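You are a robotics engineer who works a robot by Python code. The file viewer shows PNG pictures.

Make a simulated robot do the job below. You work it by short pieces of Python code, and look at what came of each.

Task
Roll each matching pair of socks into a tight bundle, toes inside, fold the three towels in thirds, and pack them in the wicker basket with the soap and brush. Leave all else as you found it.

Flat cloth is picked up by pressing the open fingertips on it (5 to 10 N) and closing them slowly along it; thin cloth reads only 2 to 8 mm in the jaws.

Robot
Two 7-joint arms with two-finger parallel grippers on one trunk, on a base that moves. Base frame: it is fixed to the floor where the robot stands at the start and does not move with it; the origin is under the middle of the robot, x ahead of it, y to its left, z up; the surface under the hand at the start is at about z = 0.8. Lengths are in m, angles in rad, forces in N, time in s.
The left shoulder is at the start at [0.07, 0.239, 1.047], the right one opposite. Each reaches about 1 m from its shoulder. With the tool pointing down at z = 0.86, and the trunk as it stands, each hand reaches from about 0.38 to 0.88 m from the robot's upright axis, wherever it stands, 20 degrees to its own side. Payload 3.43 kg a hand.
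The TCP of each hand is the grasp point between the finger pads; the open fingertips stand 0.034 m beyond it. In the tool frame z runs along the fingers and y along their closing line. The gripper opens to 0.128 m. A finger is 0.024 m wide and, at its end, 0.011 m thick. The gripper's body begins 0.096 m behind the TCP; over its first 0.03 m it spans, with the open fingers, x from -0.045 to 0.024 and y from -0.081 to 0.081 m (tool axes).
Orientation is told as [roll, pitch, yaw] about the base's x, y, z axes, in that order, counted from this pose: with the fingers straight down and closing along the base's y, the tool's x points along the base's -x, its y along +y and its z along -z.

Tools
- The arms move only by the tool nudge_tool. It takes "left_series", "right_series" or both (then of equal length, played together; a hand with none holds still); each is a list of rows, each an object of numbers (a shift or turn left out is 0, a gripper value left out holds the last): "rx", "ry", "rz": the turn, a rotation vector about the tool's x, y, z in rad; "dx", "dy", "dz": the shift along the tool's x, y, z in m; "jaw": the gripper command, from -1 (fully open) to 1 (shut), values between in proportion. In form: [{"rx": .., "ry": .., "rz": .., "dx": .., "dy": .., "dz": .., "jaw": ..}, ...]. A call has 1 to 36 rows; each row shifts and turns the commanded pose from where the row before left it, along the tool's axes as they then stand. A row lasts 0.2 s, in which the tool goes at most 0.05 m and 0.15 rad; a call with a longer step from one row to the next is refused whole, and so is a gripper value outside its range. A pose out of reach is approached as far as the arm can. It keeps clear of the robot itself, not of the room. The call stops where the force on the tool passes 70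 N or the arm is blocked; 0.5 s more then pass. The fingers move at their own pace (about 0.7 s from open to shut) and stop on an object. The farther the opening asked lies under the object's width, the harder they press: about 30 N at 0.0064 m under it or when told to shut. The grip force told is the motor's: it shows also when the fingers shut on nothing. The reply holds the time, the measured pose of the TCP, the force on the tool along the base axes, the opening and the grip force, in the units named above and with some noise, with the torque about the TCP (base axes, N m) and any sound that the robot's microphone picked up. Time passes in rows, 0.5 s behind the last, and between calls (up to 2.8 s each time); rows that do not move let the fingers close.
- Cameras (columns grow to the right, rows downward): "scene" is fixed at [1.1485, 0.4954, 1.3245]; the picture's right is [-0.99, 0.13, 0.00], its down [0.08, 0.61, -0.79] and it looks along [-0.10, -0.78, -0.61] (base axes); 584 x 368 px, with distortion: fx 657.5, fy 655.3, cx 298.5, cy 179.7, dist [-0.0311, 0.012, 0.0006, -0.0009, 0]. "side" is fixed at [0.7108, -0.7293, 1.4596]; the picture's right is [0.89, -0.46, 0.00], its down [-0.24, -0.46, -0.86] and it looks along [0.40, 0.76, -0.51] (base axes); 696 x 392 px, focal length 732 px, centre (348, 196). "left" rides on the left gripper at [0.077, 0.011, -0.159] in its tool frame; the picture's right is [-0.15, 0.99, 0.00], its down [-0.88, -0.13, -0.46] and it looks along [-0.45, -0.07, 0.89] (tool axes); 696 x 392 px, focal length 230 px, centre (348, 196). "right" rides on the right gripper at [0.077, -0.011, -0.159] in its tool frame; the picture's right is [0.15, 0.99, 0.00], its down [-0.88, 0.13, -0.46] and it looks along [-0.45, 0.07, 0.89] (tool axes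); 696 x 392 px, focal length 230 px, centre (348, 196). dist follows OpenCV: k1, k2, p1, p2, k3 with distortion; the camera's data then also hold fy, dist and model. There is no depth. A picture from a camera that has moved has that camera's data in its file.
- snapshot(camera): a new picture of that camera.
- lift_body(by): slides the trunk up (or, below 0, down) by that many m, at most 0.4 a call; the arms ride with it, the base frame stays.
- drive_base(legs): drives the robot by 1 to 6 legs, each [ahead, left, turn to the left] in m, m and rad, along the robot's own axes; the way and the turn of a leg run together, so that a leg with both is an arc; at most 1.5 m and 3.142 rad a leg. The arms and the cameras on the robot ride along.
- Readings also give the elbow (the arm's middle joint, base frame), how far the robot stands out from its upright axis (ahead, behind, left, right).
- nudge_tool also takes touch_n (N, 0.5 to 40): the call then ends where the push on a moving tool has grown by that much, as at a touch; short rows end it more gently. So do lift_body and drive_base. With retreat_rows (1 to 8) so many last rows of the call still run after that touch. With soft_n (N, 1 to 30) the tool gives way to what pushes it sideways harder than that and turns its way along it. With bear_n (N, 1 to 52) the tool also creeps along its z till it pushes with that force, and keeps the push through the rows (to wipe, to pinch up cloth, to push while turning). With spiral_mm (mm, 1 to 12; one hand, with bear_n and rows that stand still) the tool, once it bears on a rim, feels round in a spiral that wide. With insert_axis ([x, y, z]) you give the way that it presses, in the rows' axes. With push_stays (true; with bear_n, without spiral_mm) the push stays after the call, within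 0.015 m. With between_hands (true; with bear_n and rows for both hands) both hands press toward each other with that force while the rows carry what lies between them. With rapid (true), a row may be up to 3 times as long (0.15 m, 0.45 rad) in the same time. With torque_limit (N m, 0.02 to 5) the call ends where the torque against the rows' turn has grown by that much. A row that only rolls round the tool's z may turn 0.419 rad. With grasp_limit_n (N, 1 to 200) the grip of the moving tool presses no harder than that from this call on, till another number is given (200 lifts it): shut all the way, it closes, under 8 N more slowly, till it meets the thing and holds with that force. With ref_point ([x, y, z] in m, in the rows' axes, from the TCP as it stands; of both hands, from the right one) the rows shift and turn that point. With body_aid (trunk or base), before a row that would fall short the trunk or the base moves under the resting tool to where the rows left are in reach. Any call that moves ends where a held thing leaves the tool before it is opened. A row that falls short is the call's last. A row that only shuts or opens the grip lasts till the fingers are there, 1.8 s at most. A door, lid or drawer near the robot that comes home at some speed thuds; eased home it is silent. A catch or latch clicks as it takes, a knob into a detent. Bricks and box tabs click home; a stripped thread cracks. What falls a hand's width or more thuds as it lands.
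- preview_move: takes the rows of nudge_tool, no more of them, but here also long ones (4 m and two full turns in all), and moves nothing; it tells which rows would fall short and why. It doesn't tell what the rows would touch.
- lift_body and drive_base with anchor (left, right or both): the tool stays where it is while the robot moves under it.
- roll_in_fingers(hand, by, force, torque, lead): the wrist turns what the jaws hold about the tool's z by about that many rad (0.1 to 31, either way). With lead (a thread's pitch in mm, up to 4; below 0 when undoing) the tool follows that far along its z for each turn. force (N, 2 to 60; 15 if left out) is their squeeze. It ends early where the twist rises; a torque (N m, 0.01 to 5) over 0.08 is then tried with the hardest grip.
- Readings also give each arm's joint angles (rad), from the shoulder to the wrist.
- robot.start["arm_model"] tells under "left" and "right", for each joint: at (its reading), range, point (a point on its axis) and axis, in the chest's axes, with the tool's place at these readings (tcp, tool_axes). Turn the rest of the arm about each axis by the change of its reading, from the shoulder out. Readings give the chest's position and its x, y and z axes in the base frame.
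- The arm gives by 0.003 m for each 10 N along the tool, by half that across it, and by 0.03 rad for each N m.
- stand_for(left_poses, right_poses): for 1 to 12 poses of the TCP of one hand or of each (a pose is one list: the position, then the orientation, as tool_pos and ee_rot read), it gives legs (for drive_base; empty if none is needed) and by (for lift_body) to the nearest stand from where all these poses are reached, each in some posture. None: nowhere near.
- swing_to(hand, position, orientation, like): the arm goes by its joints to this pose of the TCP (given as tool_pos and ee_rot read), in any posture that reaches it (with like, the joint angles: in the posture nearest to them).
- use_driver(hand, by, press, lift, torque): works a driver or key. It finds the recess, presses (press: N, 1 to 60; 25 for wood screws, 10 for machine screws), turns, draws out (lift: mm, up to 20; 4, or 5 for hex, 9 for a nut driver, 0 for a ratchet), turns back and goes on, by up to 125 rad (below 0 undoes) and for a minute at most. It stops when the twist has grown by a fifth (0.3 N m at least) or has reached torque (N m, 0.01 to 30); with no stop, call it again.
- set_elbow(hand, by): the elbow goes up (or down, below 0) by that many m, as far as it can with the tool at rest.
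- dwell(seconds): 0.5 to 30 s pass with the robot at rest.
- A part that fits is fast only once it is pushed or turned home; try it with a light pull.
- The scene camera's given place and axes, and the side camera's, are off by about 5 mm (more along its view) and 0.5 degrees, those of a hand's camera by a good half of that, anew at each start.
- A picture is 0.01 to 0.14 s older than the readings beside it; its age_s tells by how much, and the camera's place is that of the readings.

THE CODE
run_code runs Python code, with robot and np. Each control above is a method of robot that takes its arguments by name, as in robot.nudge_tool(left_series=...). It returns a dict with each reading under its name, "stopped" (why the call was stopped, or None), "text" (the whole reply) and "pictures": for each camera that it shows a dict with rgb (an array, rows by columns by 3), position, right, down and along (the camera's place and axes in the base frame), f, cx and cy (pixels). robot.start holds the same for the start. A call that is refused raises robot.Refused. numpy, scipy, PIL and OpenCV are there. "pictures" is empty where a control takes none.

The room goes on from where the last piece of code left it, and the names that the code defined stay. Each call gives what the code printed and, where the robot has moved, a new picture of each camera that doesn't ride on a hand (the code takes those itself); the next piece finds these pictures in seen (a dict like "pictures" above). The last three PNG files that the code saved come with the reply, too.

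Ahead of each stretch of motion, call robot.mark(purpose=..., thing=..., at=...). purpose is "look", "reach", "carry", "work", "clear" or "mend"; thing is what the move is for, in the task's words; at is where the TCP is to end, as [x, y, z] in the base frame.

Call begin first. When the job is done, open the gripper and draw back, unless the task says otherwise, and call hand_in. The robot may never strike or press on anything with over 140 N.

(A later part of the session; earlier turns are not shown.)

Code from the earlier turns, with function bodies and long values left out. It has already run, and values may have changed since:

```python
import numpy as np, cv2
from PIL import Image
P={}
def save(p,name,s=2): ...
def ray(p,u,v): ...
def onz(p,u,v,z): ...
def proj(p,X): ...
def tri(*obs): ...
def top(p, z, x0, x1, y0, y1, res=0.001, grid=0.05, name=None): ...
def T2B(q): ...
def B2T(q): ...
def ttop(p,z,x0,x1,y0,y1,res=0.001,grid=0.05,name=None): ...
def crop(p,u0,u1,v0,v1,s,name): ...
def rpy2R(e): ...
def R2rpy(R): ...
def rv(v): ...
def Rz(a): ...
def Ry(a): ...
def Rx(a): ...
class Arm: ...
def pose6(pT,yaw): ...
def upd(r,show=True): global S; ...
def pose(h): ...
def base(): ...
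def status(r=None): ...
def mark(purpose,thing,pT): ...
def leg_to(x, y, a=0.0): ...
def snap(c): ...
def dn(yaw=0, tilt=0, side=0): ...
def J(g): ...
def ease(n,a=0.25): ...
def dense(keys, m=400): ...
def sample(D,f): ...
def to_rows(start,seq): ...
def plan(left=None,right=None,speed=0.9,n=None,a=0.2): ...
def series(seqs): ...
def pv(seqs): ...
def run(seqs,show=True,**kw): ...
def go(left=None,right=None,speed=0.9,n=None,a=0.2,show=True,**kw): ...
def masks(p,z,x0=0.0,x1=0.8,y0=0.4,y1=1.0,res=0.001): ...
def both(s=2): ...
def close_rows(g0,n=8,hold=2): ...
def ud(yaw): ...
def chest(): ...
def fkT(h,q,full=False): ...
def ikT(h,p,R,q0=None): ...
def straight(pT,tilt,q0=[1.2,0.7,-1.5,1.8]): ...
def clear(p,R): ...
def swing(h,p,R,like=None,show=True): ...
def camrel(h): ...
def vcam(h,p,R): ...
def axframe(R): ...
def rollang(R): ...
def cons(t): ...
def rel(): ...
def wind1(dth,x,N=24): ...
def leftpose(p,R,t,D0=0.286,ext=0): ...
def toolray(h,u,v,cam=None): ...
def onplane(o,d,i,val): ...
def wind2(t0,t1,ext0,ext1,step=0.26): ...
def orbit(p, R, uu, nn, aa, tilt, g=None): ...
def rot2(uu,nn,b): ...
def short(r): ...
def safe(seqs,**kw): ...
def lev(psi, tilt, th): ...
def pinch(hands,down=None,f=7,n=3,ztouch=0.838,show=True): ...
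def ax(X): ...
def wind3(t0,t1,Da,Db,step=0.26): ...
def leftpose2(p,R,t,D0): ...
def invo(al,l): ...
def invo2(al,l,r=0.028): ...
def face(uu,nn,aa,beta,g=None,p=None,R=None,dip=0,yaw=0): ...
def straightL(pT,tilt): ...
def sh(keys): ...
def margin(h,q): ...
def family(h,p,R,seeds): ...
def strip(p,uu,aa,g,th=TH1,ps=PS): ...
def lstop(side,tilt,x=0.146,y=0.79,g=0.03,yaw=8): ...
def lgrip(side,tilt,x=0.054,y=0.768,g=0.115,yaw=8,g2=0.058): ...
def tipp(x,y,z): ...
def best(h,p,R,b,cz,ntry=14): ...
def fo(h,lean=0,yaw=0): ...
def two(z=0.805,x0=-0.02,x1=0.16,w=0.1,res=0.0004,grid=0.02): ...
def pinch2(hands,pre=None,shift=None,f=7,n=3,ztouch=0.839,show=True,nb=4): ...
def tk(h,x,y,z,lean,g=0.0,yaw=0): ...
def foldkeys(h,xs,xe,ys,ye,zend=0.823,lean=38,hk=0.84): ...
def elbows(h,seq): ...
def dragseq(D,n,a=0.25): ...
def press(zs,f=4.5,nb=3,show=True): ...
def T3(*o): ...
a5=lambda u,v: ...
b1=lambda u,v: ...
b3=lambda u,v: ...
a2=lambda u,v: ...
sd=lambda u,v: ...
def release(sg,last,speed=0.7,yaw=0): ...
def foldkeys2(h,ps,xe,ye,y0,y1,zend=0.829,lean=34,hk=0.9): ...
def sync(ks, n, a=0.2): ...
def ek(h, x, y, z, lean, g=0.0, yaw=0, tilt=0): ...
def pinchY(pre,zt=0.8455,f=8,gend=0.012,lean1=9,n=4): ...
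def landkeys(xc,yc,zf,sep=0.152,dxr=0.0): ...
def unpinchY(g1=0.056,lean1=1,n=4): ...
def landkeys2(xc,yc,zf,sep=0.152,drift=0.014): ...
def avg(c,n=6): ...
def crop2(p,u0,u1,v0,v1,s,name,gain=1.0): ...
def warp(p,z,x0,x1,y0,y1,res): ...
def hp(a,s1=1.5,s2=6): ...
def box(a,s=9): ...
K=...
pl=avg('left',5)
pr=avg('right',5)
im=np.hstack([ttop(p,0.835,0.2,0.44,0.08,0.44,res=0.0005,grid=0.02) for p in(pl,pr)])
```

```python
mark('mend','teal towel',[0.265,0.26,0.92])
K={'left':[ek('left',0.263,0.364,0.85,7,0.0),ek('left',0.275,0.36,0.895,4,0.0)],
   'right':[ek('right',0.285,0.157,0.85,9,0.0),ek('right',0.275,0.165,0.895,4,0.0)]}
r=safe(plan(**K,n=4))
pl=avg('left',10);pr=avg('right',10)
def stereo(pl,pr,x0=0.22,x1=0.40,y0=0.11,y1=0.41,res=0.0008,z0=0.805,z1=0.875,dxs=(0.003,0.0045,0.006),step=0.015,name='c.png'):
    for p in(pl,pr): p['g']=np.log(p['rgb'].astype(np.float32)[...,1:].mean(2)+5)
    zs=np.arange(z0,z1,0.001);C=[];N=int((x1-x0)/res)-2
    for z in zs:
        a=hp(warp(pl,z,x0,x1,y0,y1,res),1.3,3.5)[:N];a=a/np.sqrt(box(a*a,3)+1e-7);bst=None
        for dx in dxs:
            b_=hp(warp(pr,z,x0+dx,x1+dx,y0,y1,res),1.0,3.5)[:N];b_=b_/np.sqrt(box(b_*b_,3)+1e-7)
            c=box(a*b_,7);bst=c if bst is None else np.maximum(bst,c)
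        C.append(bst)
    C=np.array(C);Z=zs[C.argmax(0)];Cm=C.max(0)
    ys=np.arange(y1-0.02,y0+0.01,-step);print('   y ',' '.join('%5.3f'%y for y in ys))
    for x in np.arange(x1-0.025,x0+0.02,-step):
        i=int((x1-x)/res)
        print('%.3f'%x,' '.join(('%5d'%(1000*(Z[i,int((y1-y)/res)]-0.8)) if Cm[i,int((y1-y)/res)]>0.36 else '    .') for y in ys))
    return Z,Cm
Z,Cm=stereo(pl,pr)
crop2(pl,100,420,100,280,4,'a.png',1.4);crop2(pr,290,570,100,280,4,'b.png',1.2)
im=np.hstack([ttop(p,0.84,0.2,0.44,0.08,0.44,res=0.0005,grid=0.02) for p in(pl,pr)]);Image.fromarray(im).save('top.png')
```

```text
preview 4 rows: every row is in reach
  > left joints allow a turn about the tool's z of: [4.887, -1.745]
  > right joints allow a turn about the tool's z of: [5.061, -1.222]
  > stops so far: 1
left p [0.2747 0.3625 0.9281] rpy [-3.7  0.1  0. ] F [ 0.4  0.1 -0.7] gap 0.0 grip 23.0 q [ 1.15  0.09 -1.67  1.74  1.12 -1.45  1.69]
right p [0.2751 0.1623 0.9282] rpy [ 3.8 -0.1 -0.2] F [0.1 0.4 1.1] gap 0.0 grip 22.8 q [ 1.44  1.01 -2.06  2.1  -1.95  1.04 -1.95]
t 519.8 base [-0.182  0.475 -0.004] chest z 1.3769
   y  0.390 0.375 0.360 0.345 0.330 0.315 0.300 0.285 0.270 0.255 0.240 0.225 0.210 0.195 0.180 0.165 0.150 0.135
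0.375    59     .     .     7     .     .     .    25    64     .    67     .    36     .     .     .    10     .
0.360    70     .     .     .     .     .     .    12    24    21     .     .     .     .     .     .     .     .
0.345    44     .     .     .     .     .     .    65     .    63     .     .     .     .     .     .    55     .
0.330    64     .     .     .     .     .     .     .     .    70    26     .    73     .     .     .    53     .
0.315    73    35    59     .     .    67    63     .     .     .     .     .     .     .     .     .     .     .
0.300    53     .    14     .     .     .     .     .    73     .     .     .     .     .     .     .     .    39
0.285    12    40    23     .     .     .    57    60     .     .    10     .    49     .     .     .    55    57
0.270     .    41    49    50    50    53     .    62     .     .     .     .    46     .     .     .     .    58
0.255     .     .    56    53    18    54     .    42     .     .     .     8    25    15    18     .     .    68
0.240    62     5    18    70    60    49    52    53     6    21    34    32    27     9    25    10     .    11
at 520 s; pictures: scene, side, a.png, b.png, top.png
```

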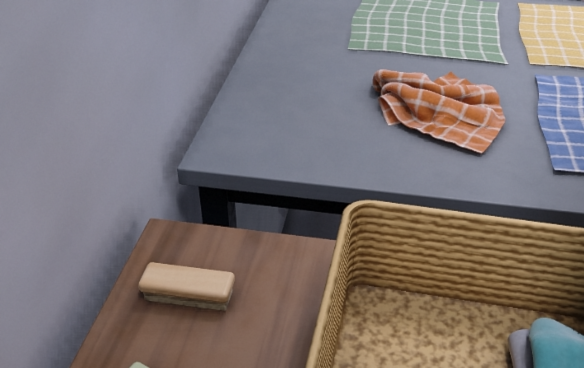

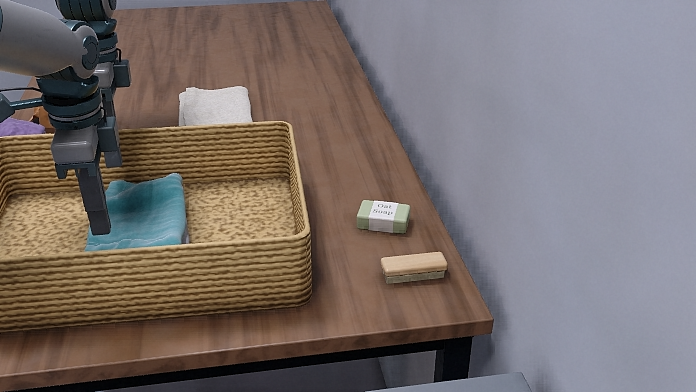

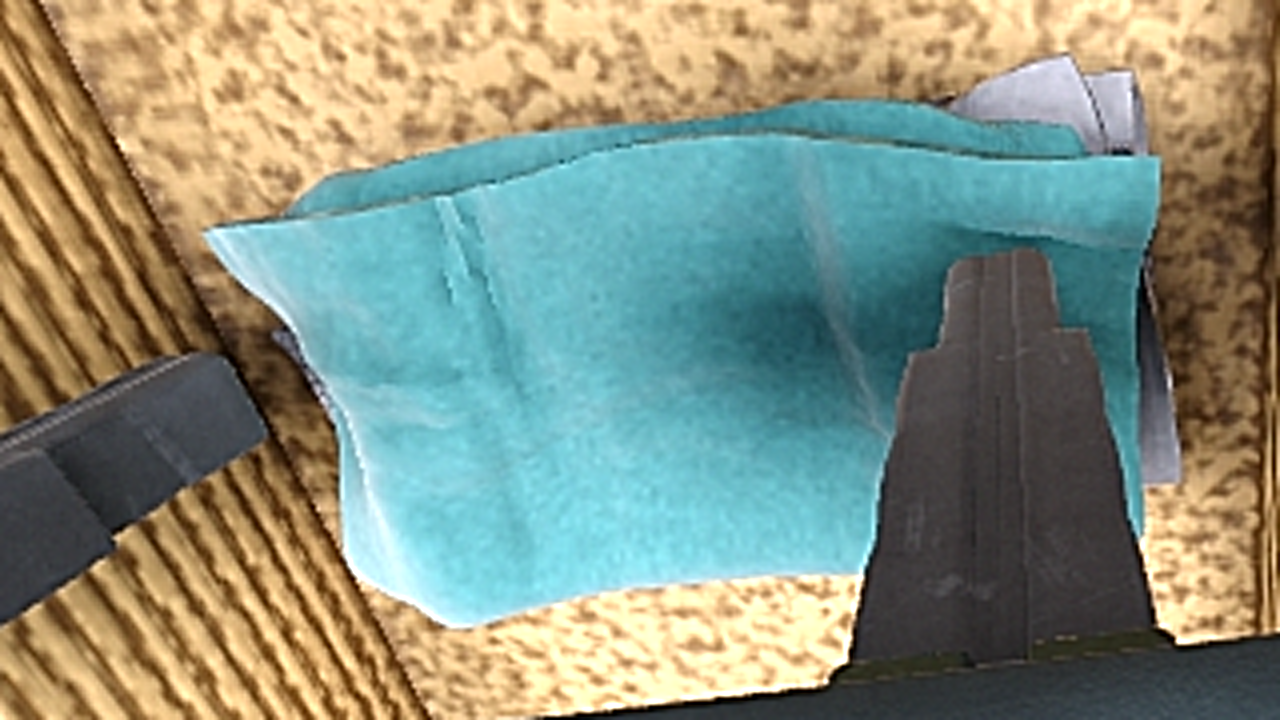

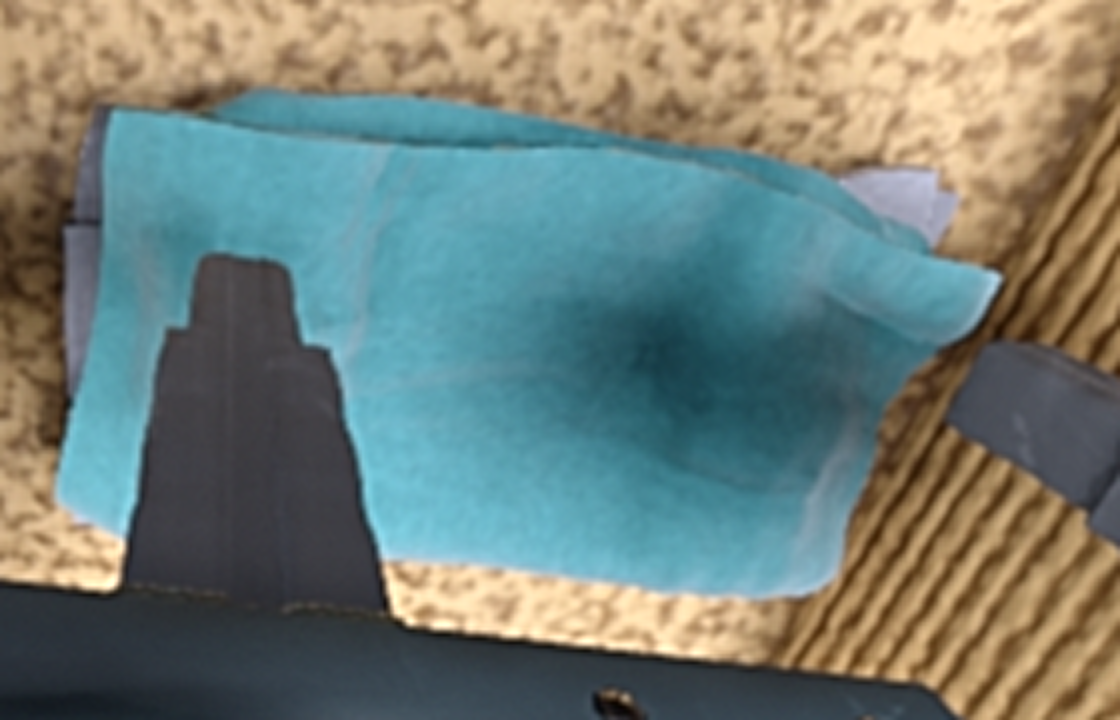

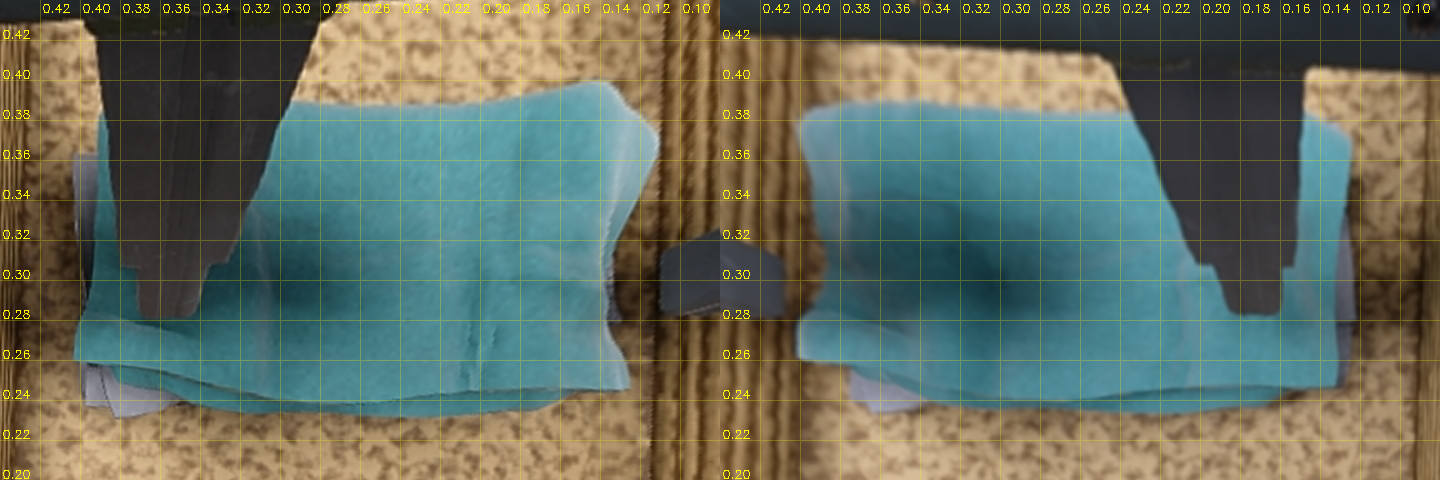

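```python
mark('mend','teal towel',[0.257,0.2,0.87])
K={'right':[ek('right',0.259,0.162,0.868,7,0.0),ek('right',0.258,0.164,0.854,8,0.0),ek('right',0.258,0.181,0.846,9,0.0),ek('right',0.258,0.198,0.84,10,0.0),ek('right',0.258,0.202,0.835,10,0.0)],
   'left':[ek('left',0.295,0.362,0.865,8,0.0),ek('left',0.297,0.365,0.845,9,0.0),ek('left',0.297,0.367,0.833,9,0.0)]}
r=safe(plan(**K,n=9))
pl=avg('left',5);pr=avg('right',5)
crop2(pl,100,420,100,280,4,'a.png',1.4);crop2(pr,270,450,110,270,6,'b.png',1.3)
im=np.hstack([ttop(p,0.835,0.2,0.44,0.08,0.44,res=0.0005,grid=0.02) for p in(pl,pr)]);Image.fromarray(im).save('top.png')
```

```text
preview 9 rows: every row is in reach
  > left joints allow a turn about the tool's z of: [4.887, -2.094]
  > right joints allow a turn about the tool's z of: [5.236, -1.222]
  > stops so far: 1
left p [0.2969 0.372  0.8669] rpy [-8.9 -0.1  0. ] F [ 0.2 -0.   0.6] gap 0.0 grip 23.2 q [ 1.05  0.15 -1.68  1.64  1.04 -1.28  1.56]
right p [0.2579 0.196  0.8683] rpy [ 9.7 -0.1  0.3] F [-0.5 -0.5  2.4] gap 0.0 grip 23.7 q [ 1.3   0.96 -2.07  2.04 -2.04  0.87 -1.92]
t 522.1 base [-0.182  0.475 -0.004] chest z 1.377
at 522 s; pictures: scene, side, a.png, b.png, top.png
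```

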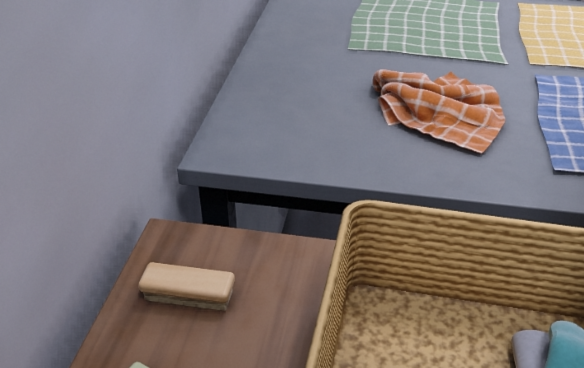

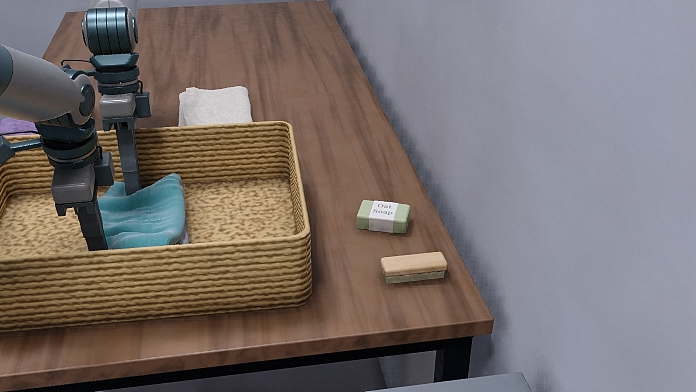

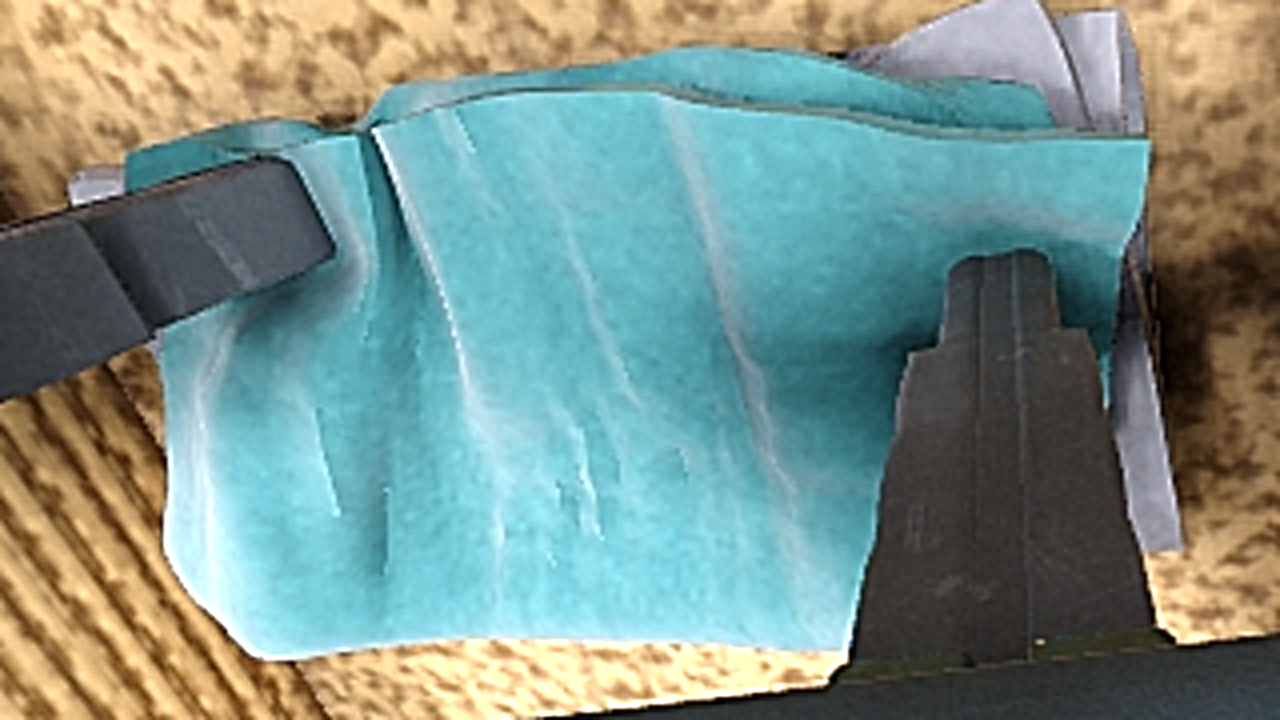

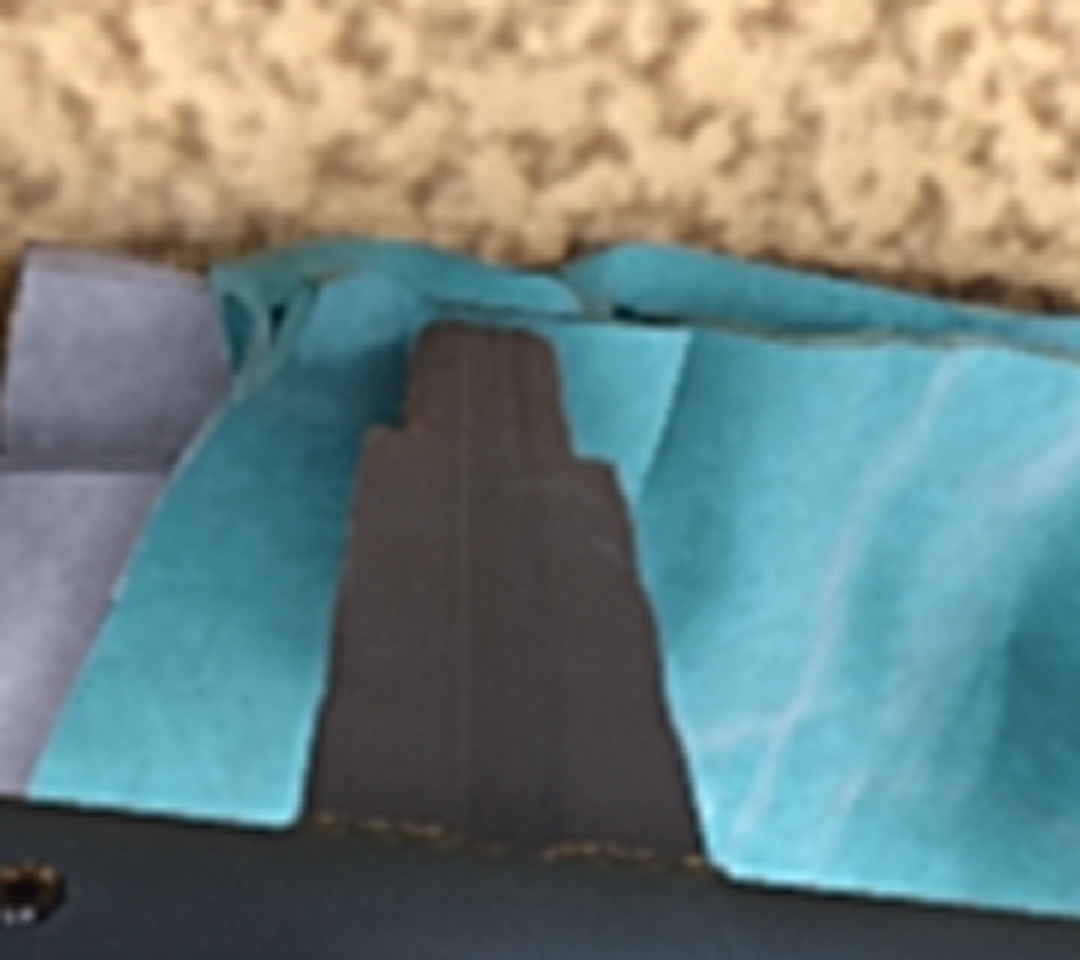

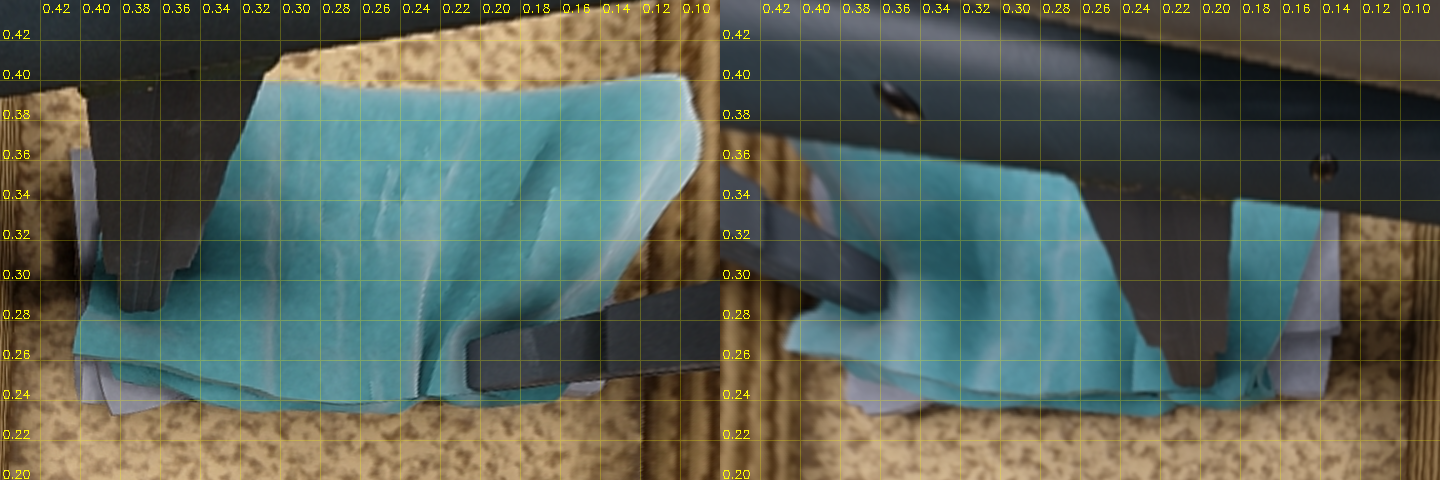

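```python
mark('mend','teal towel',[0.257,0.15,0.868])
K={'right':[ek('right',0.258,0.199,0.834,10,0.0),ek('right',0.257,0.178,0.834,9,0.0),ek('right',0.256,0.154,0.833,8,0.0)],
   'left':[ek('left',0.297,0.367,0.829,9,0.0),ek('left',0.297,0.368,0.8285,9,0.0),ek('left',0.297,0.369,0.8285,9,0.0)]}
r=safe(plan(**K,n=7))
save(snap('right'),'r0.png',2)
mark('clear','teal towel',[0.33,0.27,1.0])
K={'left':[ek('left',0.297,0.37,0.85,8,0.0),ek('left',0.31,0.37,0.90,4,0.02),ek('left',0.33,0.372,0.965,1,0.053)],
   'right':[ek('right',0.256,0.153,0.852,8,0.0),ek('right',0.28,0.16,0.90,4,0.02),ek('right',0.33,0.172,0.965,1,0.053)]}
r=safe(plan(**K,speed=0.7))
pl=avg('left',12);pr=avg('right',12)
Z,Cm=stereo(pl,pr)
crop2(pl,140,390,50,215,5,'a.png',1.3)
im=np.hstack([ttop(p,0.84,0.2,0.44,0.08,0.44,res=0.0005,grid=0.02) for p in(pl,pr)]);Image.fromarray(im).save('top.png')
```

```text
preview 7 rows: every row is in reach
  > left joints allow a turn about the tool's z of: [4.887, -2.094]
  > right joints allow a turn about the tool's z of: [5.236, -1.047]
  > stops so far: 1
left p [0.297  0.3742 0.8628] rpy [-9.  -0.1  0. ] F [-0.1 -1.5  1.8] gap 0.0 grip 23.4 q [ 1.05  0.15 -1.68  1.64  1.03 -1.28  1.56]
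right p [0.2556 0.1495 0.8664] rpy [ 8.5  0.2 -0.1] F [0.2 1.3 1.3] gap 0.0 grip 23.7 q [ 1.34  1.03 -2.12  2.01 -1.99  0.84 -2.02]
t 523.9 base [-0.182  0.475 -0.004] chest z 1.3763
preview 6 rows: every row is in reach
  > left joints allow a turn about the tool's z of: [4.538, -1.571]
  > right joints allow a turn about the tool's z of: [5.061, -0.873]
  > stops so far: 1
left p [0.3296 0.3729 0.9981] rpy [-1.3  0.2  0.1] F [-0.   0.1 -0.7] gap 0.0528 grip 0.0 q [ 1.28  0.09 -1.59  1.68  1.27 -1.53  1.6 ]
right p [0.3303 0.1717 0.9988] rpy [ 0.9 -0.1 -0.2] F [-0.2  0.4  0.5] gap 0.0526 grip 0.1 q [ 1.61  0.94 -2.04  2.04 -1.75  1.16 -2.01]
t 525.7 base [-0.182  0.475 -0.004] chest z 1.3756
   y  0.390 0.375 0.360 0.345 0.330 0.315 0.300 0.285 0.270 0.255 0.240 0.225 0.210 0.195 0.180 0.165 0.150 0.135
0.375     .     .    74     .     .     .     .     .     .     .     .     .    51     .     .     .     .     .
0.360     .     .     .     .     .     .     .     .     .     .     .     .     .     .     .     .     .     .
0.345     .     .     .    61     .     .    47     .     .    67     .    74     .     .    37     .     .     .
0.330    56     .    62     .     .    69     .    39    41    41    42    43     .    53     .     .     .     .
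0.315    32    53    72    60    59     .     .    40    40    41    42    44     .    34    63     .     .     .
0.300    33    35    45    56    57    53    38    40    42    43    44    45    51    57    62    62     .    69
0.285    34    34     .     .    50    49    38    39    41    42    44    45    51    58    61    59     .    33
0.270    39    40    39     .    49    48    39    39    41    42    42    42    45    54    57    58     .    66
0.255    32    32    42    44    48    47    41    42    42    42    43    43    62    51    51    50    49    67
0.240     .    22     .     .     .    48    42    43    43    43    44    42    40    48    48    48    48    68
at 526 s; pictures: scene, side, r0.png, a.png, top.png
```

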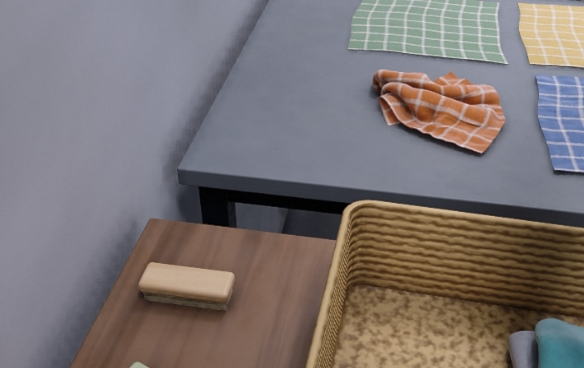

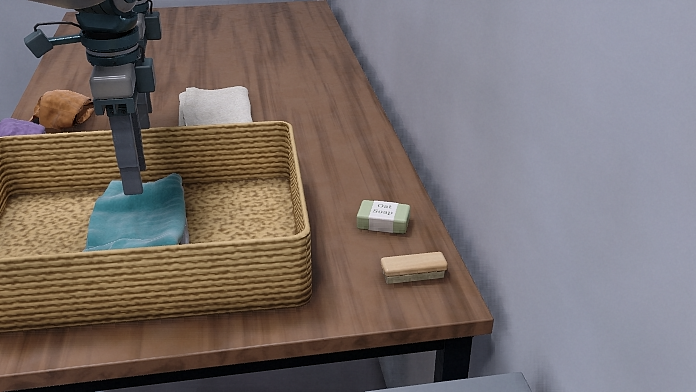

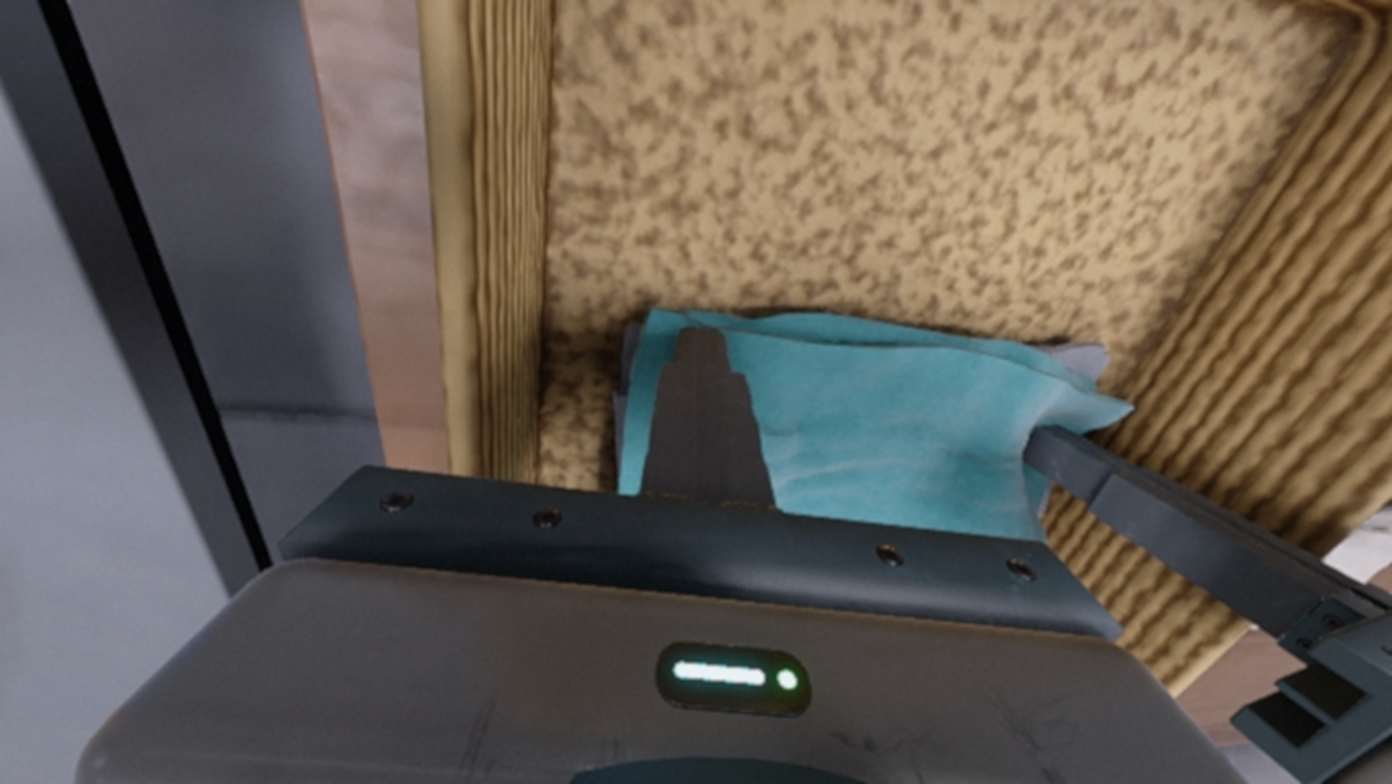

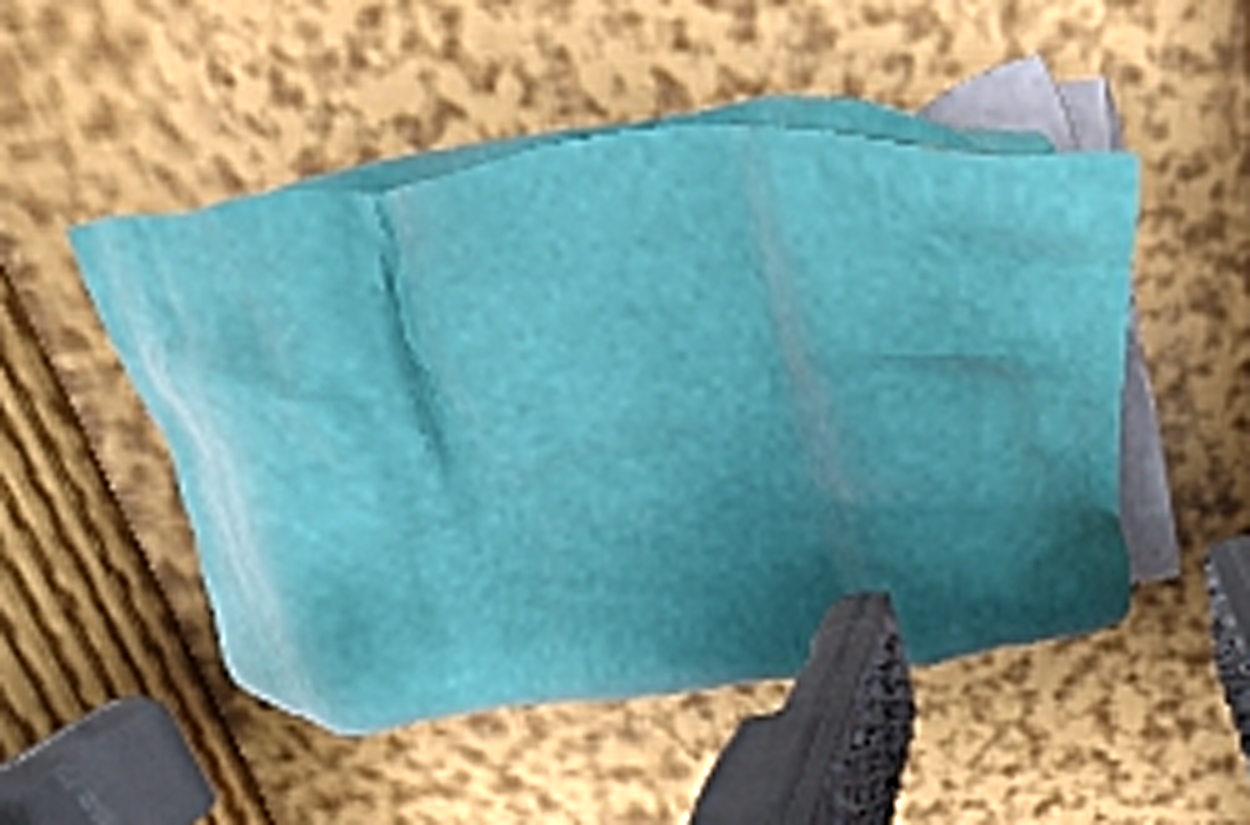

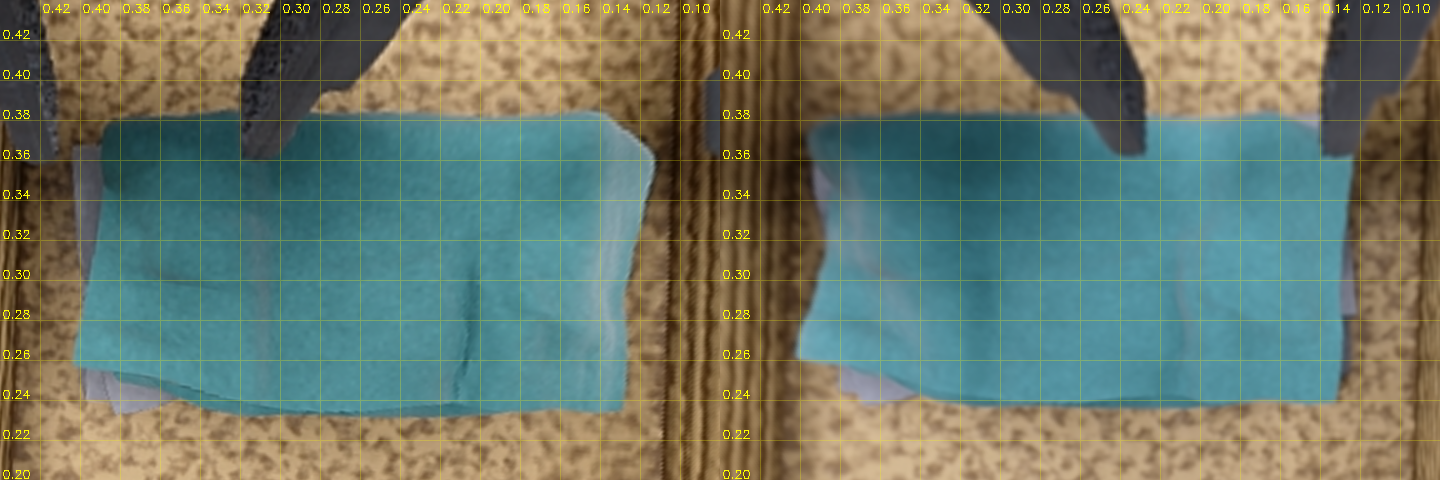

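```python
mark('reach','white towel',[0.435,0.70,0.875])
K={'left':[ek('left',0.40,0.70,0.965,1,0.053),ek('left',0.432,0.795,0.91,1,0.053),ek('left',0.435,0.80,0.845,1,0.053)],
   'right':[ek('right',0.40,0.50,0.965,1,0.053),ek('right',0.432,0.598,0.91,1,0.053),ek('right',0.435,0.603,0.845,1,0.053)]}
r=safe(plan(**K,speed=0.85))
both()
im=np.hstack([ttop(P['left'],0.816,0.33,0.54,0.70,0.90,res=0.0004,grid=0.02),ttop(P['right'],0.816,0.33,0.54,0.50,0.70,res=0.0004,grid=0.02)]);Image.fromarray(im).save('top.png')
```

```text
preview 16 rows: every row is in reach
  > left joints allow a turn about the tool's z of: [3.665, -2.269]
  > right joints allow a turn about the tool's z of: [5.061, -1.047]
  > stops so far: 1
left p [0.4375 0.8005 0.881 ] rpy [-0.8  0.  -0.1] F [ 0.5  0.3 -0.4] gap 0.0528 grip 0.0 q [ 1.15  0.8  -1.61  1.51  1.3  -1.21  0.76]
right p [0.4348 0.6016 0.8774] rpy [ 0.7  0.  -0.2] F [-0.2  0.4  0.5] gap 0.0526 grip 0.0 q [ 1.29 -0.13 -1.91  1.02 -1.66  1.16 -1.93]
t 530.2 base [-0.182  0.475 -0.004] chest z 1.3768
at 530 s; pictures: scene, side, left.png, right.png, top.png
```

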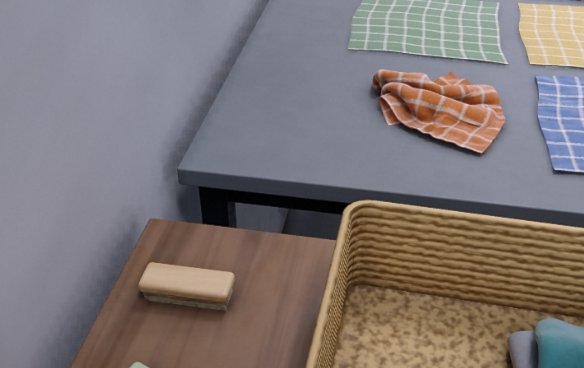

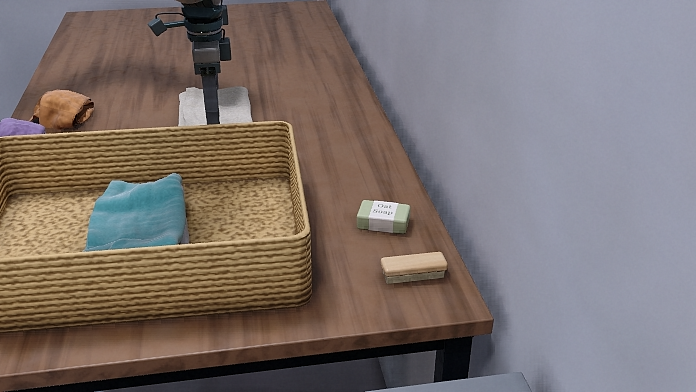

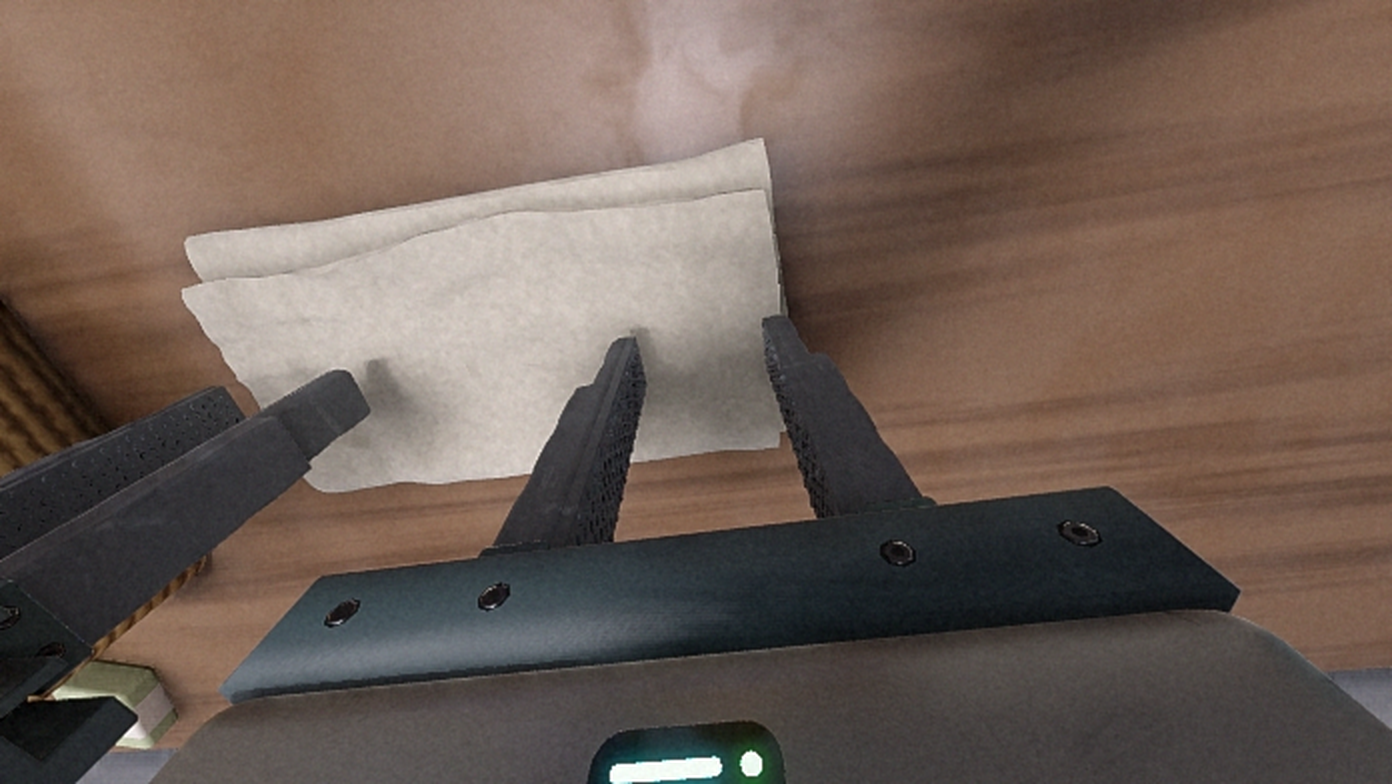

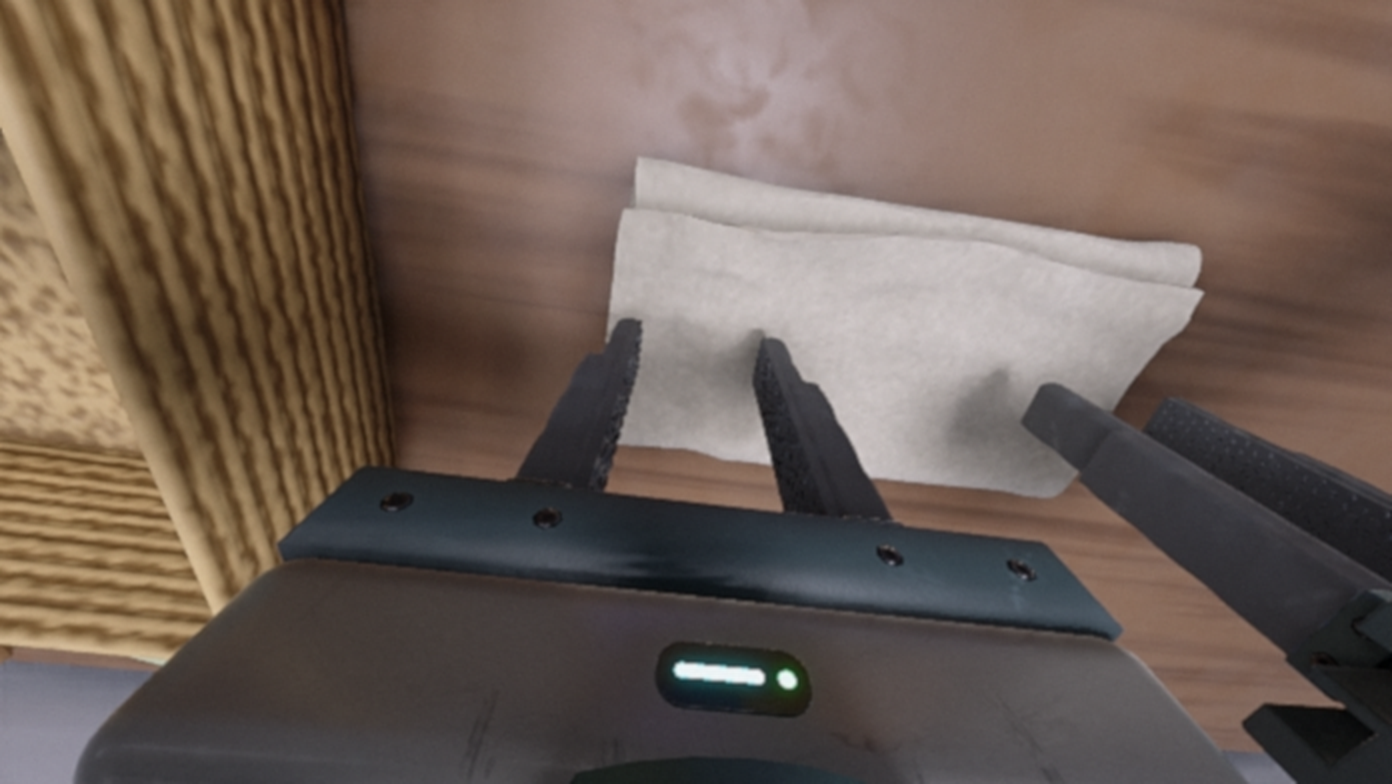

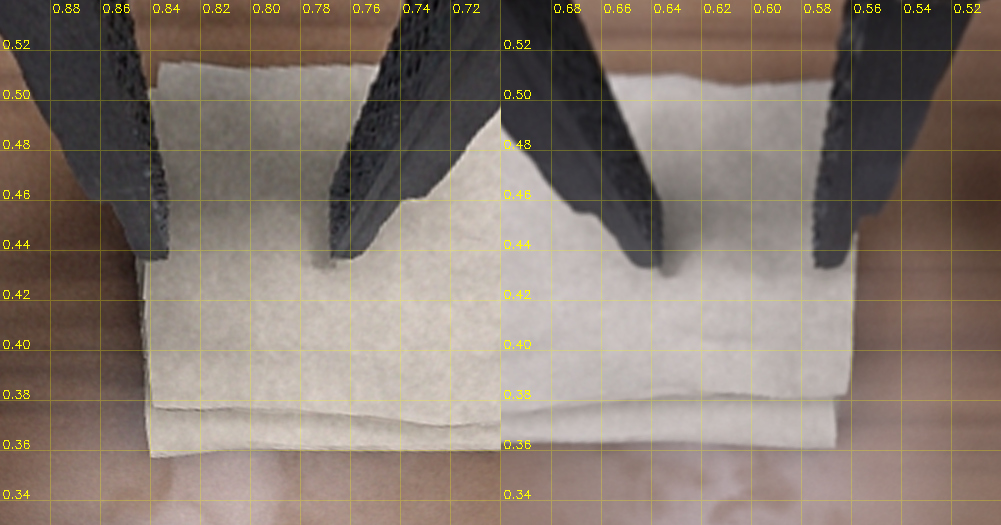

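```python
mark('work','white towel',[0.432,0.70,0.845])
sq=pinchY({'left':[-0.005,0],'right':[-0.003,0.001]})
r=run(sq,bear_n=8)
both()
```

```text
> left joints allow a turn about the tool's z of: [3.665, -2.269]
  > right joints allow a turn about the tool's z of: [5.061, -0.873]
  > stops so far: 1
left p [0.4329 0.8003 0.8432] rpy [-0.7 -0.2 -0.1] F [-0.3  2.  10. ] gap 0.0526 grip 0.1 q [ 1.09  0.77 -1.61  1.44  1.26 -1.15  0.74]
right p [0.4311 0.6029 0.8445] rpy [ 0.7  0.  -0.2] F [-1.7  0.   7.3] gap 0.0526 grip 0.1 q [ 1.23 -0.16 -1.93  0.93 -1.68  1.12 -1.97]
t 531.8 base [-0.182  0.475 -0.004] chest z 1.3769
  > left joints allow a turn about the tool's z of: [3.665, -2.443]
  > right joints allow a turn about the tool's z of: [5.061, -0.873]
  > stops so far: 1
left p [0.4336 0.7855 0.8451] rpy [-8.5 -0.1  0.1] F [-1.1  2.6  9.7] gap 0.0121 grip 28.7 q [ 1.06  0.79 -1.55  1.43  1.37 -1.09  0.65]
right p [0.4316 0.6175 0.8451] rpy [ 8.5 -0.1 -0.1] F [ 1.5 -1.6  7.6] gap 0.0095 grip 30.2 q [ 1.21 -0.11 -1.88  0.98 -1.68  1.02 -1.99]
t 533.6 base [-0.182  0.475 -0.004] chest z 1.3769
at 534 s; pictures: scene, side, left.png, right.png
```

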